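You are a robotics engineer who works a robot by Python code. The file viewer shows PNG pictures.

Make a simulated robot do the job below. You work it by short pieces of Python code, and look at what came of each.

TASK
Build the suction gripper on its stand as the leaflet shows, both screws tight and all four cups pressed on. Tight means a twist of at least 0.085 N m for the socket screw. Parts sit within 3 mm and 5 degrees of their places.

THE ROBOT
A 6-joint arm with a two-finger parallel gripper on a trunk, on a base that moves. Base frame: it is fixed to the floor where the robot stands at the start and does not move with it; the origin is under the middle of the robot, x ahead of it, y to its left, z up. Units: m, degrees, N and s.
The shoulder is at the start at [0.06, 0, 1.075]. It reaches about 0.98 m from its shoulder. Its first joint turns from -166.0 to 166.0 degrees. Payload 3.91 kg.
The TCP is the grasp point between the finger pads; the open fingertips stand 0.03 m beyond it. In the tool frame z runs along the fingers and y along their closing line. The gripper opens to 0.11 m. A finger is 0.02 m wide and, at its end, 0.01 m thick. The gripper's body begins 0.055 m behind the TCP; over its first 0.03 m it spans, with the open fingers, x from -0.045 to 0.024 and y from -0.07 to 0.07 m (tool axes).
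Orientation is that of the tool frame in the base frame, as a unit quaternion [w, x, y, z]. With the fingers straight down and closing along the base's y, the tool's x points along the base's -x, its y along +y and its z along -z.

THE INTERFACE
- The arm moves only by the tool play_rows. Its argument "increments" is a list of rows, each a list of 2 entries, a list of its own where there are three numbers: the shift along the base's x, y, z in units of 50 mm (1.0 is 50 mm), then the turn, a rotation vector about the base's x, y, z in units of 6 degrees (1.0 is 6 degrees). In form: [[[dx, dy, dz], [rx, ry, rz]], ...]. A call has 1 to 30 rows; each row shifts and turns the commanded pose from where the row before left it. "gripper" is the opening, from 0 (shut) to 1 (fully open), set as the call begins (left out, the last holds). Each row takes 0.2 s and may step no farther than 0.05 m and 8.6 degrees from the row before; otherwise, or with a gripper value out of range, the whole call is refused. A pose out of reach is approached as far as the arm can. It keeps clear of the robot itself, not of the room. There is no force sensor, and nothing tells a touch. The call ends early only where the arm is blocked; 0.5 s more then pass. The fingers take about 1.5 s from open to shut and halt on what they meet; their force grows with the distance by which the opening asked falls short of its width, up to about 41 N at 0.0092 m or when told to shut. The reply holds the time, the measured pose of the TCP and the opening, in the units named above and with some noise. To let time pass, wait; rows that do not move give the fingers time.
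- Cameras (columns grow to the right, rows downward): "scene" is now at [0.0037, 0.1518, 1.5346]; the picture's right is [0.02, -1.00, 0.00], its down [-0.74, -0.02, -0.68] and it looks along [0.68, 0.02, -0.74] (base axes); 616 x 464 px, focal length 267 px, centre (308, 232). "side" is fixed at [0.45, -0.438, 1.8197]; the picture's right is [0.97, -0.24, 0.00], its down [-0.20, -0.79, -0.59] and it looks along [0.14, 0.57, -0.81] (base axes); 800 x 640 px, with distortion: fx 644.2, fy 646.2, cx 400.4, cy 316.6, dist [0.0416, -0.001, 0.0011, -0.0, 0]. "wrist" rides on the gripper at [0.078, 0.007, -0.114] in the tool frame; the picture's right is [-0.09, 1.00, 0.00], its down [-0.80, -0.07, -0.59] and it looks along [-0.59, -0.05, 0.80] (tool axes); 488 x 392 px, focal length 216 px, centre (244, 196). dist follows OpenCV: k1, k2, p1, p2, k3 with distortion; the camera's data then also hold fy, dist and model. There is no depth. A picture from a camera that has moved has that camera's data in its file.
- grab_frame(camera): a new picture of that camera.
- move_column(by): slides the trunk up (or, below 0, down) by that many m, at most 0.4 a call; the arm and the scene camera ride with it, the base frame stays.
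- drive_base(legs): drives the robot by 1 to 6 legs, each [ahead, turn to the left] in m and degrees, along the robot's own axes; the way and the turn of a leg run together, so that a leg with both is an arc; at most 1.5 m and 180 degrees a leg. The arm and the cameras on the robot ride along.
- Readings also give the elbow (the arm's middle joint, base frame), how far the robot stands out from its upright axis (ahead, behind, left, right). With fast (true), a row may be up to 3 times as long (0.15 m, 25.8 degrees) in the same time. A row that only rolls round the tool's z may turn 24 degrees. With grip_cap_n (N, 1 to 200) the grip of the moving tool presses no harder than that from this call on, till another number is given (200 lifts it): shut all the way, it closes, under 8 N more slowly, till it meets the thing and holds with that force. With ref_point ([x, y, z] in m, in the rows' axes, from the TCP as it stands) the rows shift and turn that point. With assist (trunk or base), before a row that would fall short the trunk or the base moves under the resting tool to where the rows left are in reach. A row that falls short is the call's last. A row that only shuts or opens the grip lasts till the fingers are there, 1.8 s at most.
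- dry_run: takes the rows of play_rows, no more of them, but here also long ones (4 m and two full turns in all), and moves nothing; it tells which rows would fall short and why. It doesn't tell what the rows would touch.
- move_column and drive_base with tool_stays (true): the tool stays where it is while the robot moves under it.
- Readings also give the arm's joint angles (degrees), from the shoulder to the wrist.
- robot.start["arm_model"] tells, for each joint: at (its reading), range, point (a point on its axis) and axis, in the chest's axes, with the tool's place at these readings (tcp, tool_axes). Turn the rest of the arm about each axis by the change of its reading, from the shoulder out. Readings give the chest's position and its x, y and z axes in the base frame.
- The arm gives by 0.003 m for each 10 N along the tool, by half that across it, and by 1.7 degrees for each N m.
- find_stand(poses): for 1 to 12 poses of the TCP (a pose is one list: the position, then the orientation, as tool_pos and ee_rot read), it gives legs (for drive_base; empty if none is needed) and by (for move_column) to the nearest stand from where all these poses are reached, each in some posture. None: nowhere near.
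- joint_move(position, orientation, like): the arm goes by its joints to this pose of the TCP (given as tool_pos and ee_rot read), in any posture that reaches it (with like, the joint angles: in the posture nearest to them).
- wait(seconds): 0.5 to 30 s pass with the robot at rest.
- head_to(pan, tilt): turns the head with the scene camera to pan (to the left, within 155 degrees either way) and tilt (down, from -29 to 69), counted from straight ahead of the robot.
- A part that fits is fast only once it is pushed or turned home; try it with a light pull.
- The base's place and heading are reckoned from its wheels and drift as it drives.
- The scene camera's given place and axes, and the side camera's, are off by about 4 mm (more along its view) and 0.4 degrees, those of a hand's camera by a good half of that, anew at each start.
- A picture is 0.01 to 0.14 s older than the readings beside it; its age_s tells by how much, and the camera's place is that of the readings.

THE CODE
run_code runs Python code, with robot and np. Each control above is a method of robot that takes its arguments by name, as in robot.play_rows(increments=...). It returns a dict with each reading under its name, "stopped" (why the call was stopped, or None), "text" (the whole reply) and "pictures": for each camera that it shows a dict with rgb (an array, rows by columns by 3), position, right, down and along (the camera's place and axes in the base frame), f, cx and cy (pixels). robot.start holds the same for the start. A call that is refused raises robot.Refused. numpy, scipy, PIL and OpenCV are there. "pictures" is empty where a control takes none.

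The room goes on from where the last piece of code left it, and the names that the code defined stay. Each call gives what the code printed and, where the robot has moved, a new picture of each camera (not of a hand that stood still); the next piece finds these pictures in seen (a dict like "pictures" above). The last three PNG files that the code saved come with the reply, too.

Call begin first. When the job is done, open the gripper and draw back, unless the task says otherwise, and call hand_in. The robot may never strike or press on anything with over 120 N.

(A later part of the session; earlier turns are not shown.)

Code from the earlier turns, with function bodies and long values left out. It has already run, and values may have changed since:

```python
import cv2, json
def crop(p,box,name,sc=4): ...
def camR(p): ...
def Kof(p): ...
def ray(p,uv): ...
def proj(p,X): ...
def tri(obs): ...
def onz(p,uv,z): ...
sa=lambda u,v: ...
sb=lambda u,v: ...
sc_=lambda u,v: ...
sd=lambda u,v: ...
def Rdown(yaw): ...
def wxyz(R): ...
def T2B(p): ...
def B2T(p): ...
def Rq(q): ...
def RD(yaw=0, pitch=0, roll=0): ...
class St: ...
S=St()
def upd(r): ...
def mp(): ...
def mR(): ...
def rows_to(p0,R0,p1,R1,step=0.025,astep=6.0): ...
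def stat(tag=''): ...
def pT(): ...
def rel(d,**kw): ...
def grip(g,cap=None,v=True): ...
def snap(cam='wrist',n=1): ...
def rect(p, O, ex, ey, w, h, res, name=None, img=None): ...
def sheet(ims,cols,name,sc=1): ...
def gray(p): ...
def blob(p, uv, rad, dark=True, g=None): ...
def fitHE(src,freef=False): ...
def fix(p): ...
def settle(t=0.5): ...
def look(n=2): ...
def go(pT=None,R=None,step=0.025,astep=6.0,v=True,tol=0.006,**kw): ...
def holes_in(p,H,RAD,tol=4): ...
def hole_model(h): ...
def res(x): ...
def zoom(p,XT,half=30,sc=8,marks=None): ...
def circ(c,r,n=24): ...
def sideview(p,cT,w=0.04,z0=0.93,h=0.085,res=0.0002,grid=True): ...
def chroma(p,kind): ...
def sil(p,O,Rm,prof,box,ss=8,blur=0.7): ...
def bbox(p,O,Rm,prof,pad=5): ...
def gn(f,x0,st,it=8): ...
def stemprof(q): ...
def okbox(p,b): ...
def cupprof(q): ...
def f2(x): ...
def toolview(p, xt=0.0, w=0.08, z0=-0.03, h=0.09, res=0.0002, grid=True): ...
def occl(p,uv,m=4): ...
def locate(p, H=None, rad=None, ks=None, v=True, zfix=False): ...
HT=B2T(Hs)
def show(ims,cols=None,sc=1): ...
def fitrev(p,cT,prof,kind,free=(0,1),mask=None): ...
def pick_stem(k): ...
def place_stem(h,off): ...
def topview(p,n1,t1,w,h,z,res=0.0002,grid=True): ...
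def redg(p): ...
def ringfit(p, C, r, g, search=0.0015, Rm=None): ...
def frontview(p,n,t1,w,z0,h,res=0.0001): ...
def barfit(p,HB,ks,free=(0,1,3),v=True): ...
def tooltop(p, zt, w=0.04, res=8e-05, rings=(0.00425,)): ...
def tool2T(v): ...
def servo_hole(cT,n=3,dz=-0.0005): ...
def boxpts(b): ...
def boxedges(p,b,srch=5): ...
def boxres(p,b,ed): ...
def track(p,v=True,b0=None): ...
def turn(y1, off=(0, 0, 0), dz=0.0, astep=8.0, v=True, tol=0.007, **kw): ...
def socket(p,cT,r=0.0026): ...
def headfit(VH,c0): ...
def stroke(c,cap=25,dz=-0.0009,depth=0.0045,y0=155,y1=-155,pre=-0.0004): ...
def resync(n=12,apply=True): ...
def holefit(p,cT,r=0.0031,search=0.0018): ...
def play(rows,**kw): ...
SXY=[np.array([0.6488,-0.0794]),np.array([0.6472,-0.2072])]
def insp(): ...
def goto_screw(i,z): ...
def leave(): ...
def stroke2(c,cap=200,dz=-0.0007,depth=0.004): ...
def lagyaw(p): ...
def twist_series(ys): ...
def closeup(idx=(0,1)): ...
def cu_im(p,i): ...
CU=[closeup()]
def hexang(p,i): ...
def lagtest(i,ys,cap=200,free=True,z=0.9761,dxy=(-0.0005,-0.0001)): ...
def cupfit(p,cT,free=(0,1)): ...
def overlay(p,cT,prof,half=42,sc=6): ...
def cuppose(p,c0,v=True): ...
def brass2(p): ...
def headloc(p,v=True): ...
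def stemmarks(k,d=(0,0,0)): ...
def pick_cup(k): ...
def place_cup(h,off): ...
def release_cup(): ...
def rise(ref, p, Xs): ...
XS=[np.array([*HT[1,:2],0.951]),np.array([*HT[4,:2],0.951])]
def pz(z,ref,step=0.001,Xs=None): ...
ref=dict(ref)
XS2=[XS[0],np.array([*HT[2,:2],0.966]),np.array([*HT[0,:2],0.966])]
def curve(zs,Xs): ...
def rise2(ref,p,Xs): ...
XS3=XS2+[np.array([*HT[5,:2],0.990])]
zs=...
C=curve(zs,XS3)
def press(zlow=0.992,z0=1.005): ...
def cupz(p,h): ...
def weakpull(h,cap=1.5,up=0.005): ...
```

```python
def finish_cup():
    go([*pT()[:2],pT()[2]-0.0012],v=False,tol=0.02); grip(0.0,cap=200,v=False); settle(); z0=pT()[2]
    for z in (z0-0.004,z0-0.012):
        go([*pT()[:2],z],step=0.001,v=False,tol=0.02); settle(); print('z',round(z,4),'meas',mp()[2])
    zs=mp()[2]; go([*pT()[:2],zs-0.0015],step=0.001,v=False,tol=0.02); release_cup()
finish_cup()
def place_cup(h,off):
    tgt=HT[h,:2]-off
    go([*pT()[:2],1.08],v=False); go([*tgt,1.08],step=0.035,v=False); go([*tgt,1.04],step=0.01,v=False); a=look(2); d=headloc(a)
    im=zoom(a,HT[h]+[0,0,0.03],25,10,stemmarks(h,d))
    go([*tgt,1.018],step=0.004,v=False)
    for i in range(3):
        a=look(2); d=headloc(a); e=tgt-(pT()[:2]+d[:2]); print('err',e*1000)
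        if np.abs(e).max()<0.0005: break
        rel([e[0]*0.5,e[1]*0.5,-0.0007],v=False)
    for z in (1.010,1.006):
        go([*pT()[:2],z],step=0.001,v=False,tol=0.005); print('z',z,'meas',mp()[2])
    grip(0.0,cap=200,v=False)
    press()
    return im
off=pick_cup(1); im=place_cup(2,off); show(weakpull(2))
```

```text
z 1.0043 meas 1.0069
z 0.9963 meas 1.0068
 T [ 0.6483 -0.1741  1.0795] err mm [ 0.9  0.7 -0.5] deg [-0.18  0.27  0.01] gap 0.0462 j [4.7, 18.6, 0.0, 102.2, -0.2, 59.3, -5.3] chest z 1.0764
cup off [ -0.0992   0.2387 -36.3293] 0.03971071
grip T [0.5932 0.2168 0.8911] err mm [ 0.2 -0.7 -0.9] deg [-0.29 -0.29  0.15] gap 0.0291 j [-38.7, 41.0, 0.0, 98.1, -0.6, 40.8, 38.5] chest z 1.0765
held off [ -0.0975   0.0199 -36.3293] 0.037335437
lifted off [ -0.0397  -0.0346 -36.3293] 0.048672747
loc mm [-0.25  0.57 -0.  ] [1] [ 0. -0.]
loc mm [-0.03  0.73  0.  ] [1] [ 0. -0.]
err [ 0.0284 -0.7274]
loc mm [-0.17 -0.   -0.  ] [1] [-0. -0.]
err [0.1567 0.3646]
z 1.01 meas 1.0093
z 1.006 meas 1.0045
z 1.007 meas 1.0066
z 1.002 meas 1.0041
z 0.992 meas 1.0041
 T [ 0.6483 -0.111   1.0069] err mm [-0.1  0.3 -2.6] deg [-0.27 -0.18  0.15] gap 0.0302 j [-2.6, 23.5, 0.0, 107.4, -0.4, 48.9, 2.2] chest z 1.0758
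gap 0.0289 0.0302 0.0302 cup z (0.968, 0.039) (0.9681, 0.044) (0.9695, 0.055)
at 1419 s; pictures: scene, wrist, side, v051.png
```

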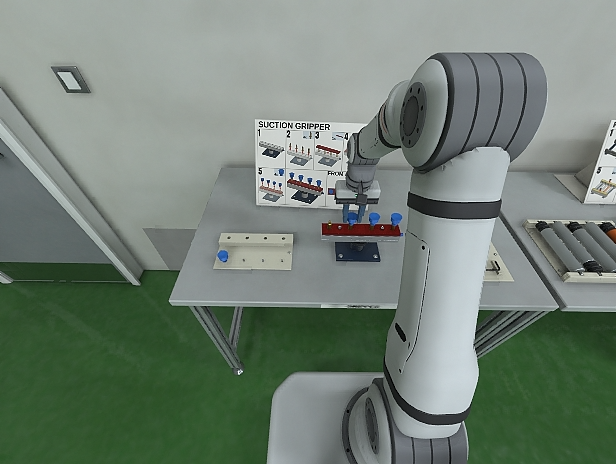

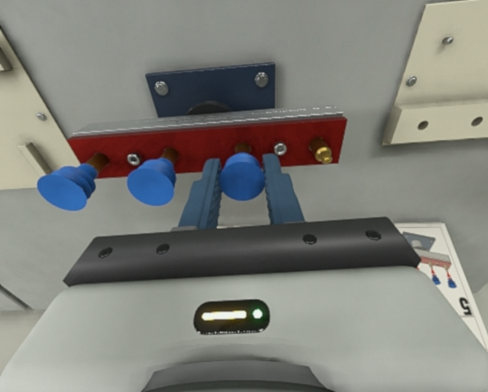

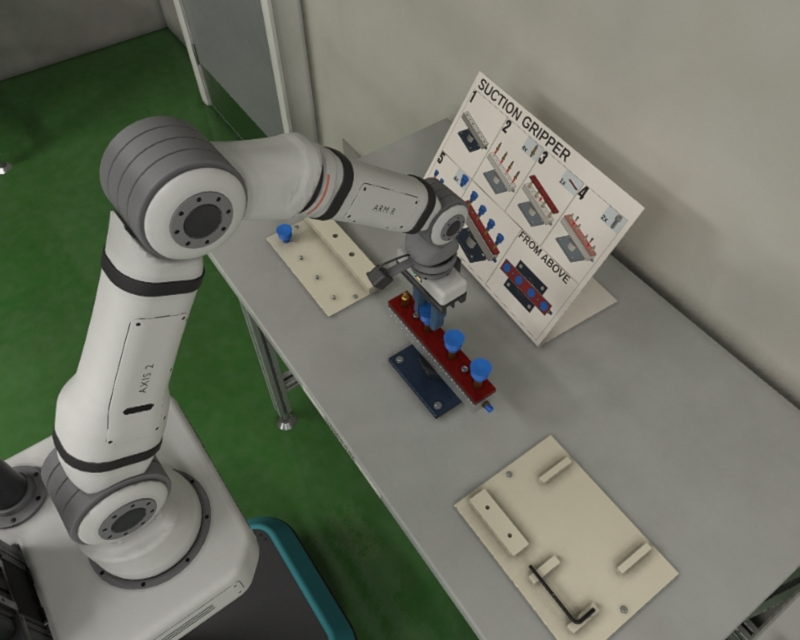

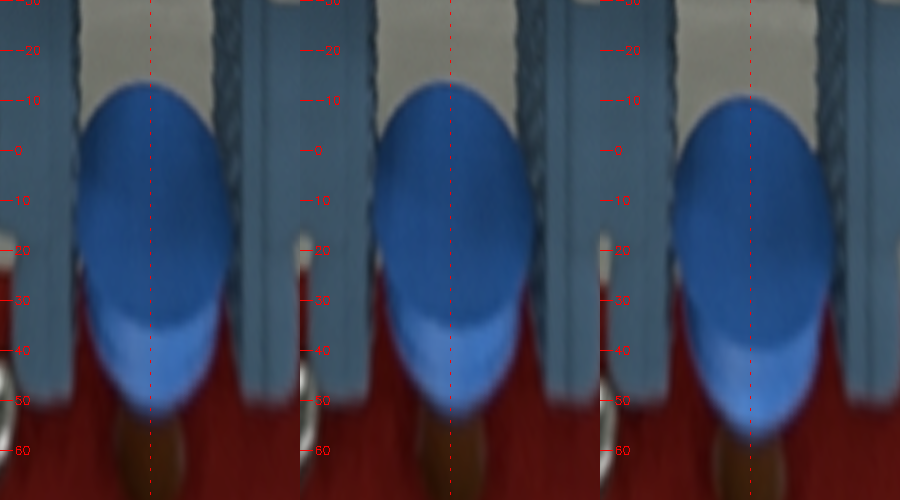

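```python
finish_cup()
off=pick_cup(0); im=place_cup(0,off); show(weakpull(0))
```

```text
z 1.0043 meas 1.0069
z 0.9963 meas 1.0069
 T [ 0.6499 -0.1125  1.0802] err mm [ 1.4 -1.2  0.2] deg [ 0.34 -0.07  0.15] gap 0.0458 j [-2.3, 18.4, 0.0, 102.5, 0.2, 59.0, 1.5] chest z 1.0749
cup off [  0.6582   0.1501 -36.3293] 0.052476637
grip T [0.5939 0.2778 0.8925] err mm [-0.1  0.1  0.5] deg [-0.23  0.04  0.15] gap 0.0294 j [-43.0, 45.4, 0.0, 89.1, -0.2, 45.7, 42.5] chest z 1.0749
held off [  0.1046   0.0111 -36.3293] 0.039311204
lifted off [  0.1132  -0.0448 -36.3293] 0.047707222
loc mm [ 0.75 -0.07  0.  ] [1] [-0.  0.]
loc mm [0.11 0.19 0.  ] [1] [0. 0.]
err [-0.1096 -0.1939]
z 1.01 meas 1.0108
z 1.006 meas 1.0063
z 1.007 meas 1.0067
z 1.002 meas 1.0051
z 0.992 meas 1.0051
 T [ 0.6501 -0.0469  1.0069] err mm [ 0.9  0.2 -2.6] deg [-0.18  0.27  0.04] gap 0.0306 j [-9.8, 24.5, 0.0, 105.8, -0.3, 49.9, 9.3] chest z 1.0748
gap 0.0285 0.0303 0.0306 cup z (0.9679, 0.036) (0.9679, 0.037) (0.9695, 0.036)
at 1471 s; pictures: scene, wrist, side, v052.png
```

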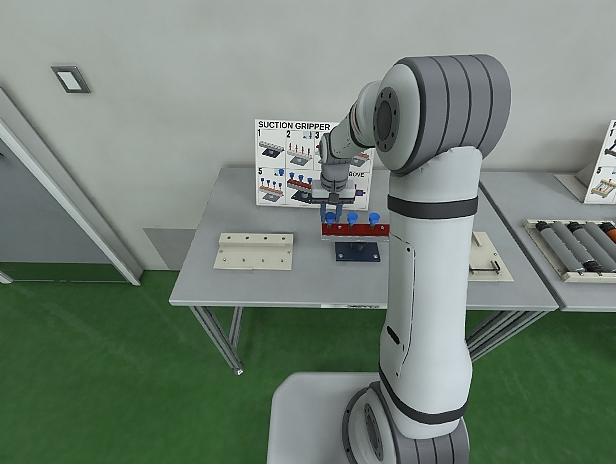

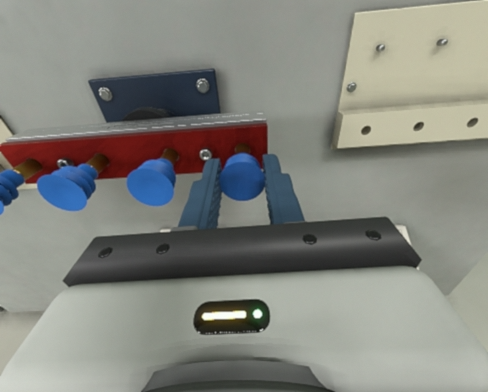

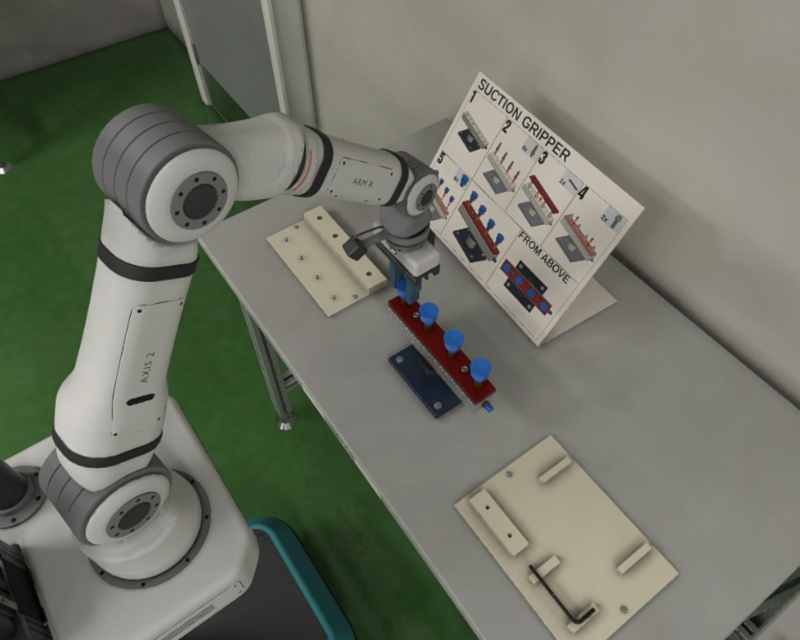

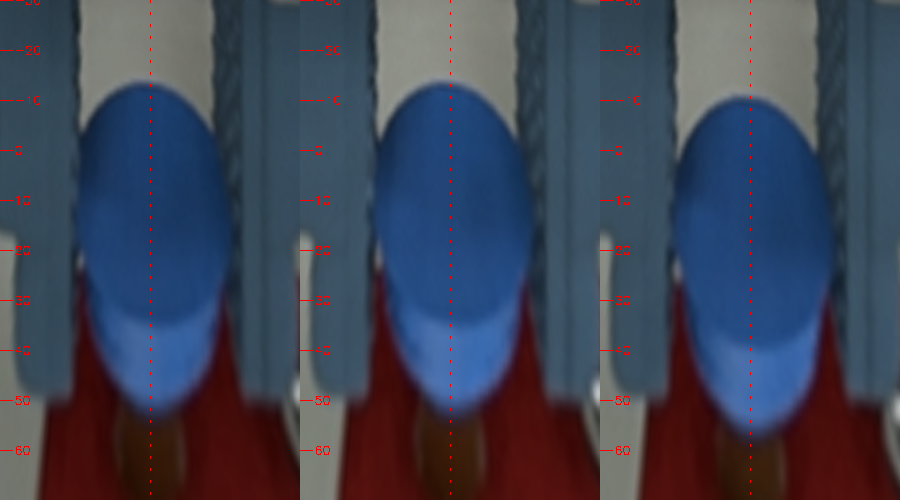

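```python
finish_cup()
go([*HT[5,:2],1.08],step=0.035,v=False); go([*HT[5,:2],1.03],step=0.01,v=False); a=look(2); c,e=cupfit(a,np.array([*HT[5,:2],0.968])); print(c,e)
go([*c[:2],1.0045],step=0.005,v=False); a=look(2); c,e=cupfit(a,c); d=c-pT(); print(d*1000); rel([d[0]*0.5,d[1]*0.5,0],v=False)
grip(0.0,cap=25); settle()
ims=weakpull(5); finish_cup()
grip(0.11,v=False)
go([0.60,-0.20,1.09],RD(40,0),v=False)
go([0.585,-0.19,1.04],RD(40,48)); a=look(4)
go([0.58,-0.19,1.09],RD(40,0),v=False); go([0.58,-0.09,1.09],RD(-40,0),v=False)
go([0.585,-0.09,1.04],RD(-40,48)); b=look(4)
go([0.58,-0.09,1.09],RD(-40,0),v=False); go([0.60,-0.143,1.09],RD(0,0),v=False)
go([0.727,-0.151,1.06],v=False); c=look(4)
show(ims)
show([sideview(b,HT[k],w=0.04,z0=1.01,h=0.075,res=0.00012) for k in (0,2)]+[sideview(a,HT[k],w=0.04,z0=1.01,h=0.075,res=0.00012) for k in (3,5)])
show([topview(c,0.69,-0.005,0.28,0.08,0.997)],1)
for k in (0,2,3,5): print(k,cupfit(c,np.array([*HT[k,:2],0.968]))[0]-HT[k])
```

```text
z 1.0043 meas 1.0069
z 0.9963 meas 1.0069
 T [ 0.6491 -0.0461  1.0793] err mm [-0.1  1.  -0.7] deg [-0.25 -0.07  0.15] gap 0.046 j [-9.9, 19.3, 0.0, 101.3, -0.3, 59.4, 9.3] chest z 1.0753
[ 0.6473 -0.239   0.968 ] 0.060885765
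[ -0.0839  -0.3    -36.5   ]
grip T [ 0.647  -0.2395  1.0042] err mm [-0.3 -0.3 -0.3] deg [-0.11  0.02  0.26] gap 0.0294 j [12.1, 25.0, 0.0, 105.5, -0.1, 49.4, -12.7] chest z 1.0753
 T [ 0.6481 -0.2381  1.0084] err mm [ 0.8  1.1 -1.1] deg [-0.2   0.16  0.26] gap 0.0303 j [11.9, 24.9, 0.0, 105.1, -0.3, 50.2, -12.5] chest z 1.0753
gap 0.0294 0.0302 0.0303 cup z (0.9693, 0.041) (0.9693, 0.041) (0.9696, 0.052)
z 1.0043 meas 1.0084
z 0.9963 meas 1.0084
 T [ 0.6479 -0.2385  1.0791] err mm [ 0.7  0.7 -0.9] deg [-0.25 -0.07  0.15] gap 0.0459 j [11.9, 19.8, 0.0, 100.5, -0.2, 59.6, -12.6] chest z 1.0743
 T [ 0.5855 -0.1893  1.0398] err mm [ 0.5  0.7 -0.2] deg [ 0.01 -0.19  0.18] gap 0.11 j [26.1, 11.2, 0.0, 134.2, 78.8, 44.3, -132.0] chest z 1.0744
 T [ 0.5843 -0.0898  1.0396] err mm [-0.7  0.2 -0.4] deg [-0.01 -0.04 -0.13] gap 0.11 j [-23.7, 10.3, 0.0, 135.7, -81.9, 42.1, 132.0] chest z 1.0744
Traceback (most recent call last):
  File "code69", line 7, in cupfit
    return fitrev(p,cT,CP,'blue',free,mask=(~fing).astype(np.float32))
  File "code24", line 9, in fitrev
    x,e=gn(f,np.array(cT)[list(free)],0.0002); c=np.array(cT,float); c[list(free)]=x
        ~~^^^^^^^^^^^^^^^^^^^^^^^^^^^^^^^^^^^
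  File "code16", line 26, in gn
    r0=f(x); J=np.array([(f(x+np.eye(len(x))[i]*st[i])-f(x-np.eye(len(x))[i]*st[i]))/2 for i in range(len(x))]).T
  File "code24", line 8, in f
    return ((sil(p,T2B(c),I3,prof,b)-m)*W).ravel()
             ~~~~~~~~~~~~~~~~~~~~~~~^~
ValueError: operands could not be broadcast together with shapes (74,71) (0,71)
at 1528 s; pictures: scene, wrist, side, v053.png, v054.png, v055.png
```

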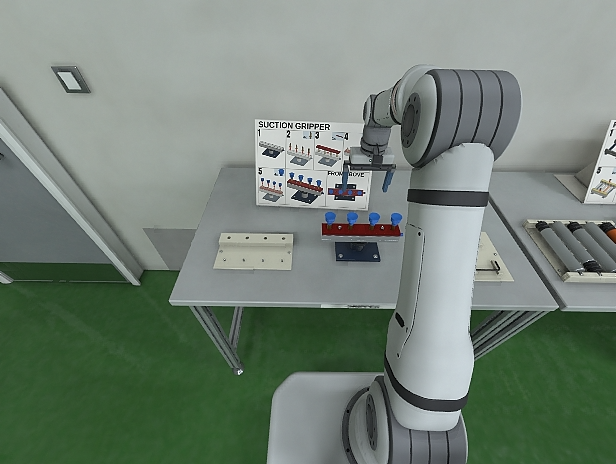

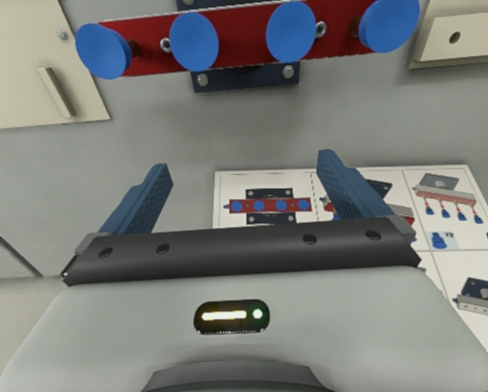

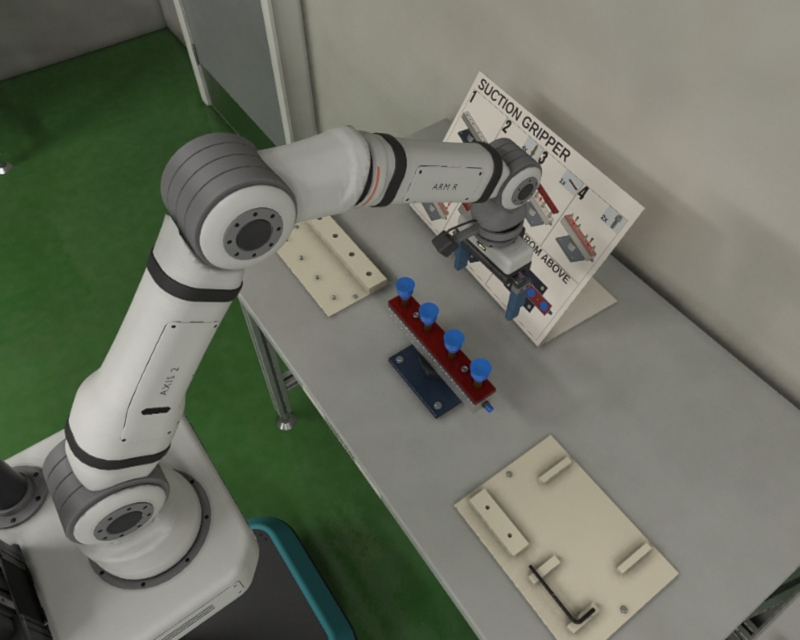

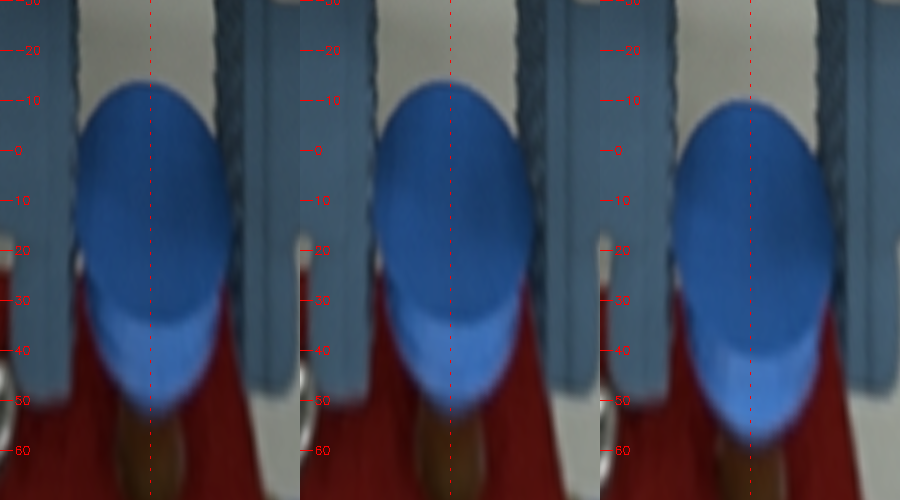

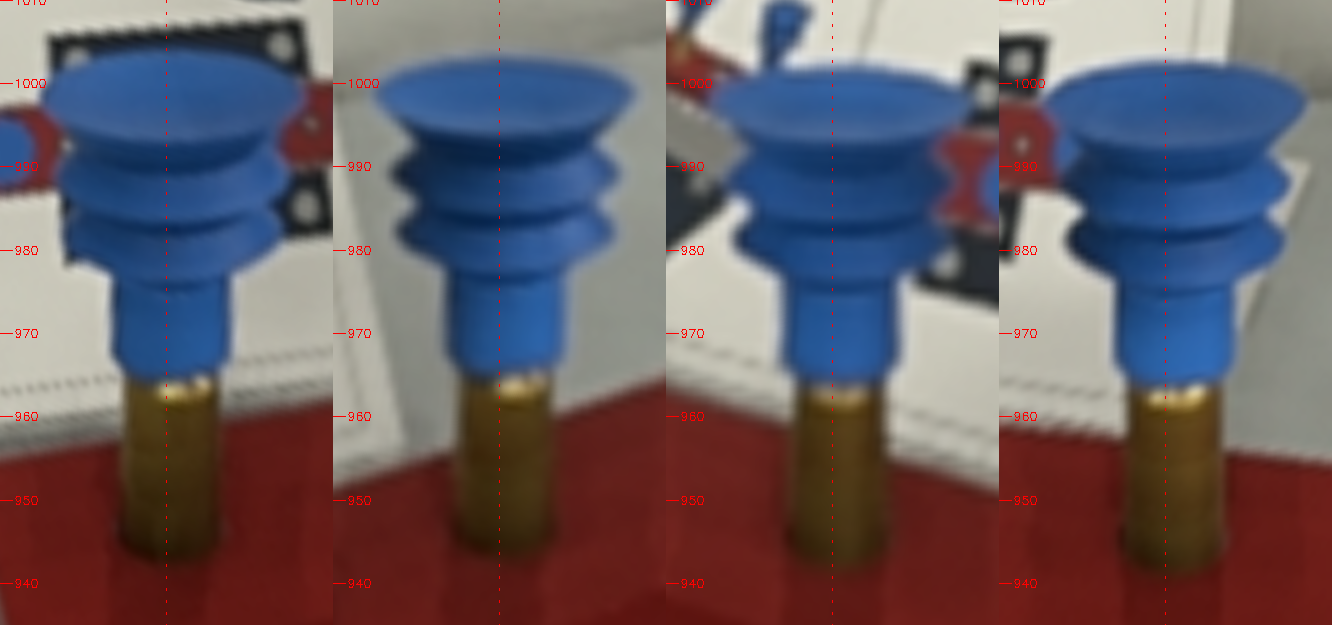

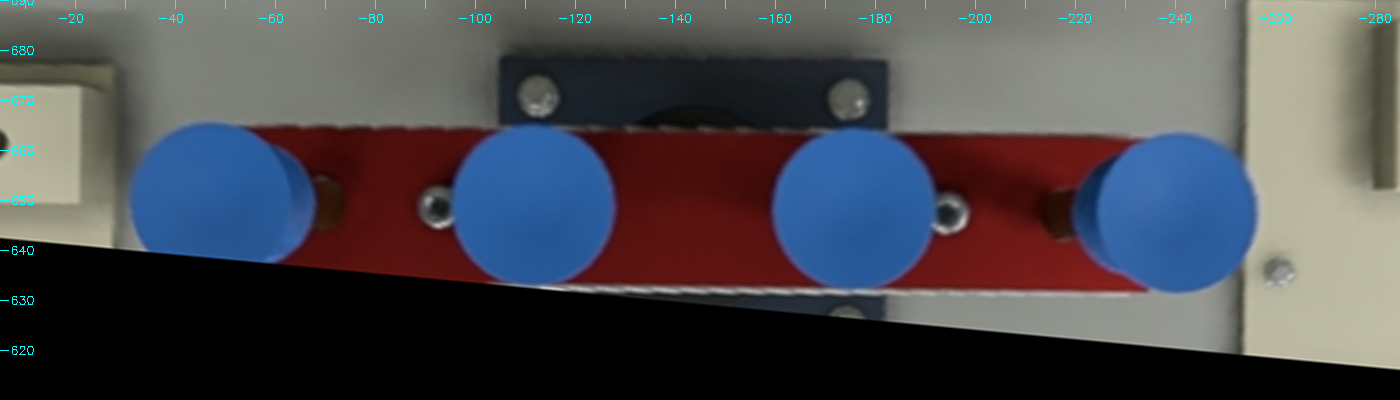

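```python
out=[]
for i in (0,1):
    go([0.728,SXY[i][1]-0.0083,1.06],v=False); go([0.728,SXY[i][1]-0.0083,0.955],step=0.012,v=False); out.append(look(6)); go([*pT()[:2],1.06],v=False)
print([hexang(p,i) for i,p in enumerate(out)])
show([cu_im(p,i) for i,p in enumerate(CU[-1])]+[cu_im(p,i) for i,p in enumerate(out)],4,0.8)
go([0.728,-0.2,1.14],v=False); go([0.50,-0.30,1.16],step=0.03); grip(0.11); settle(2.0)
p=snap('side',3); crop(p,(250,170,700,640),'final.png',2.4)
```

```text
[35.7, 35.3]
 T [ 0.4994 -0.2989  1.1596] err mm [-0.6  1.1 -0.4] deg [ 0.    0.   -0.21] gap 0.11 j [25.6, -0.6, 0.0, 113.7, 0.1, 66.8, -26.1] chest z 1.0743
grip T [ 0.4991 -0.2987  1.1597] err mm [-0.9  1.3 -0.3] deg [-0.11  0.02 -0.21] gap 0.11 j [25.5, -0.5, 0.0, 113.7, 0.0, 66.9, -26.0] chest z 1.0743
at 1544 s; pictures: scene, wrist, side, v056.png, final.png
```

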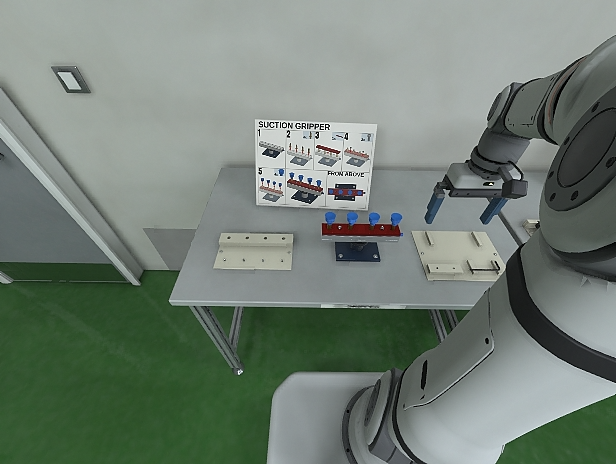

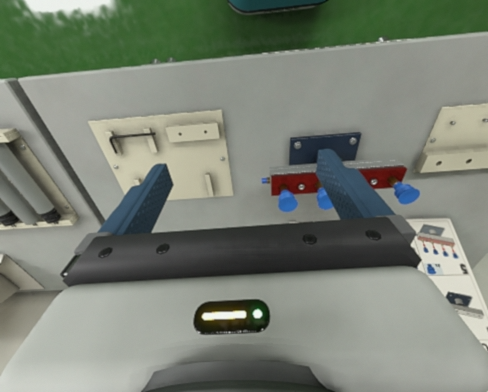

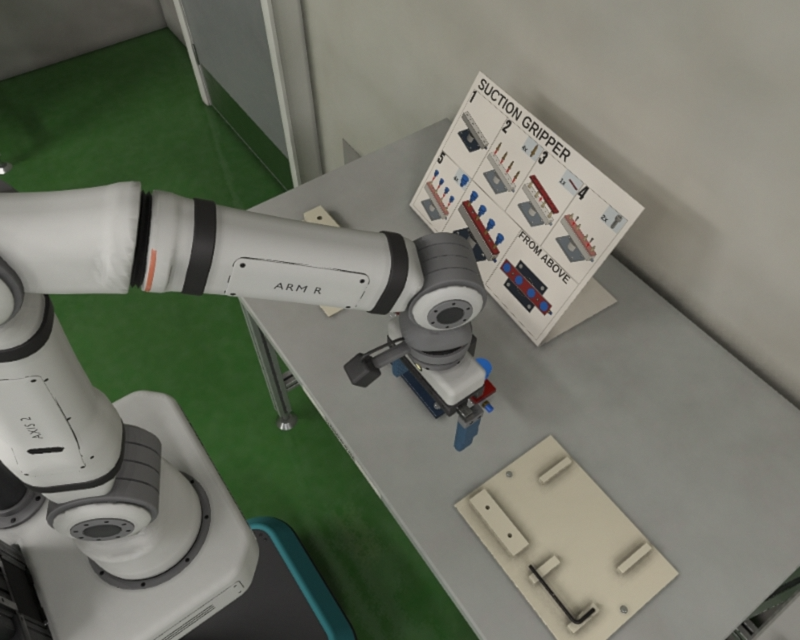

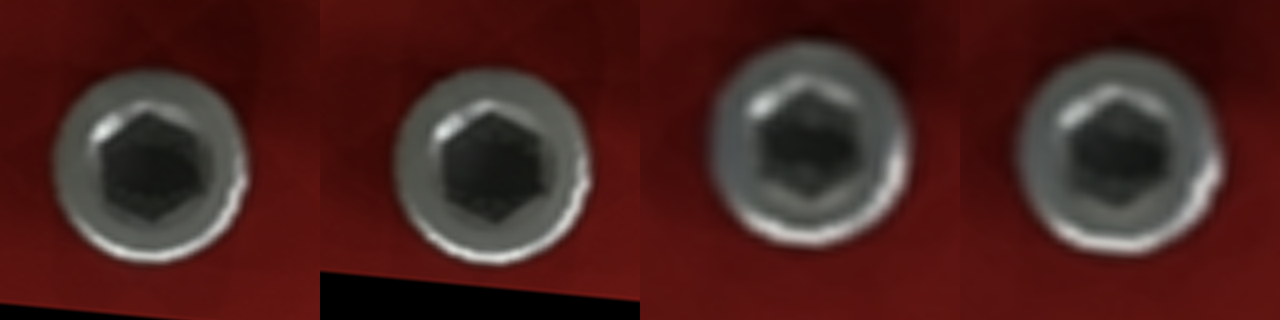

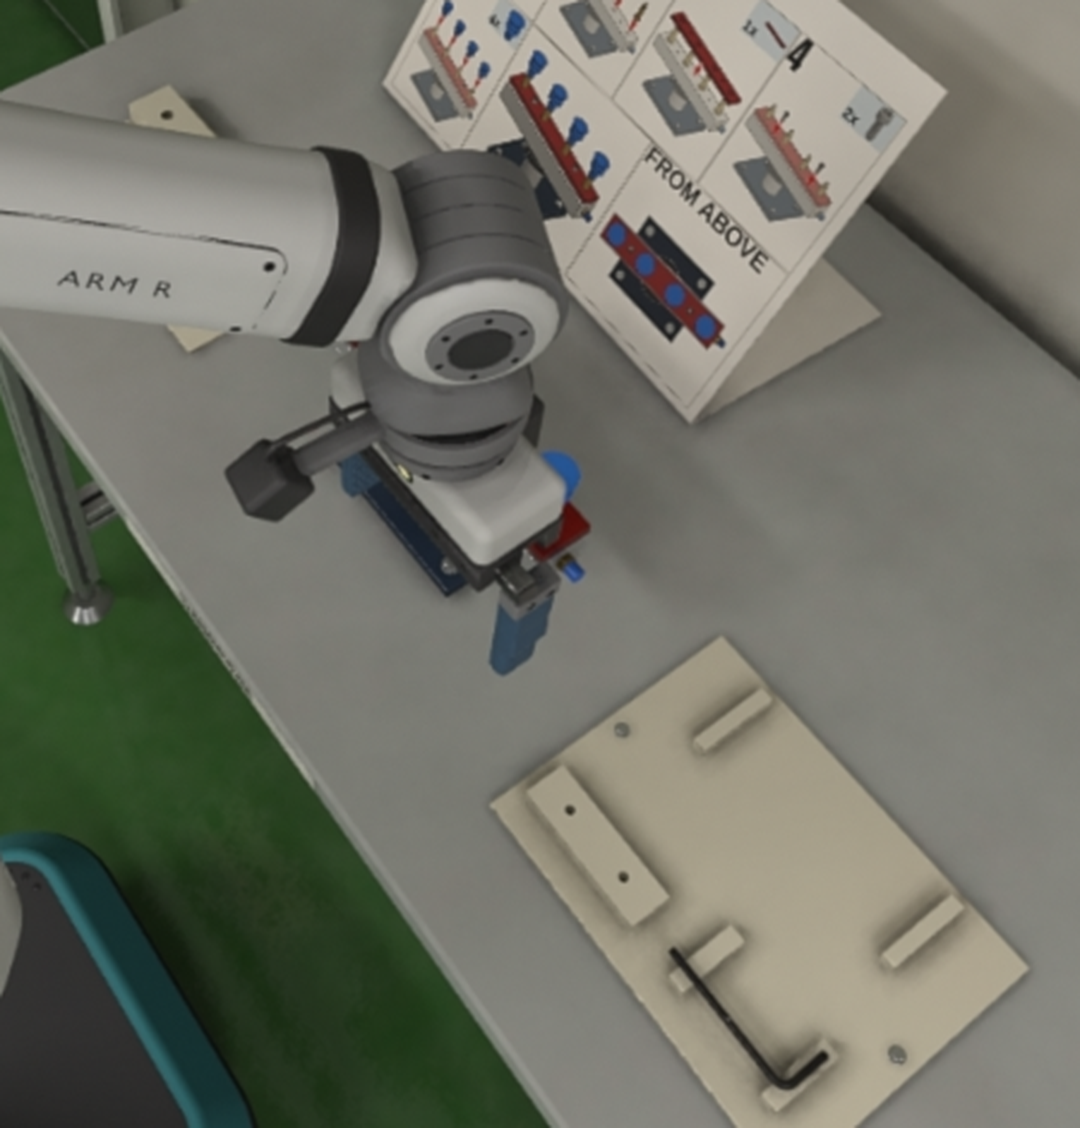

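Request:
hand_in()

```text
Handed in.
```

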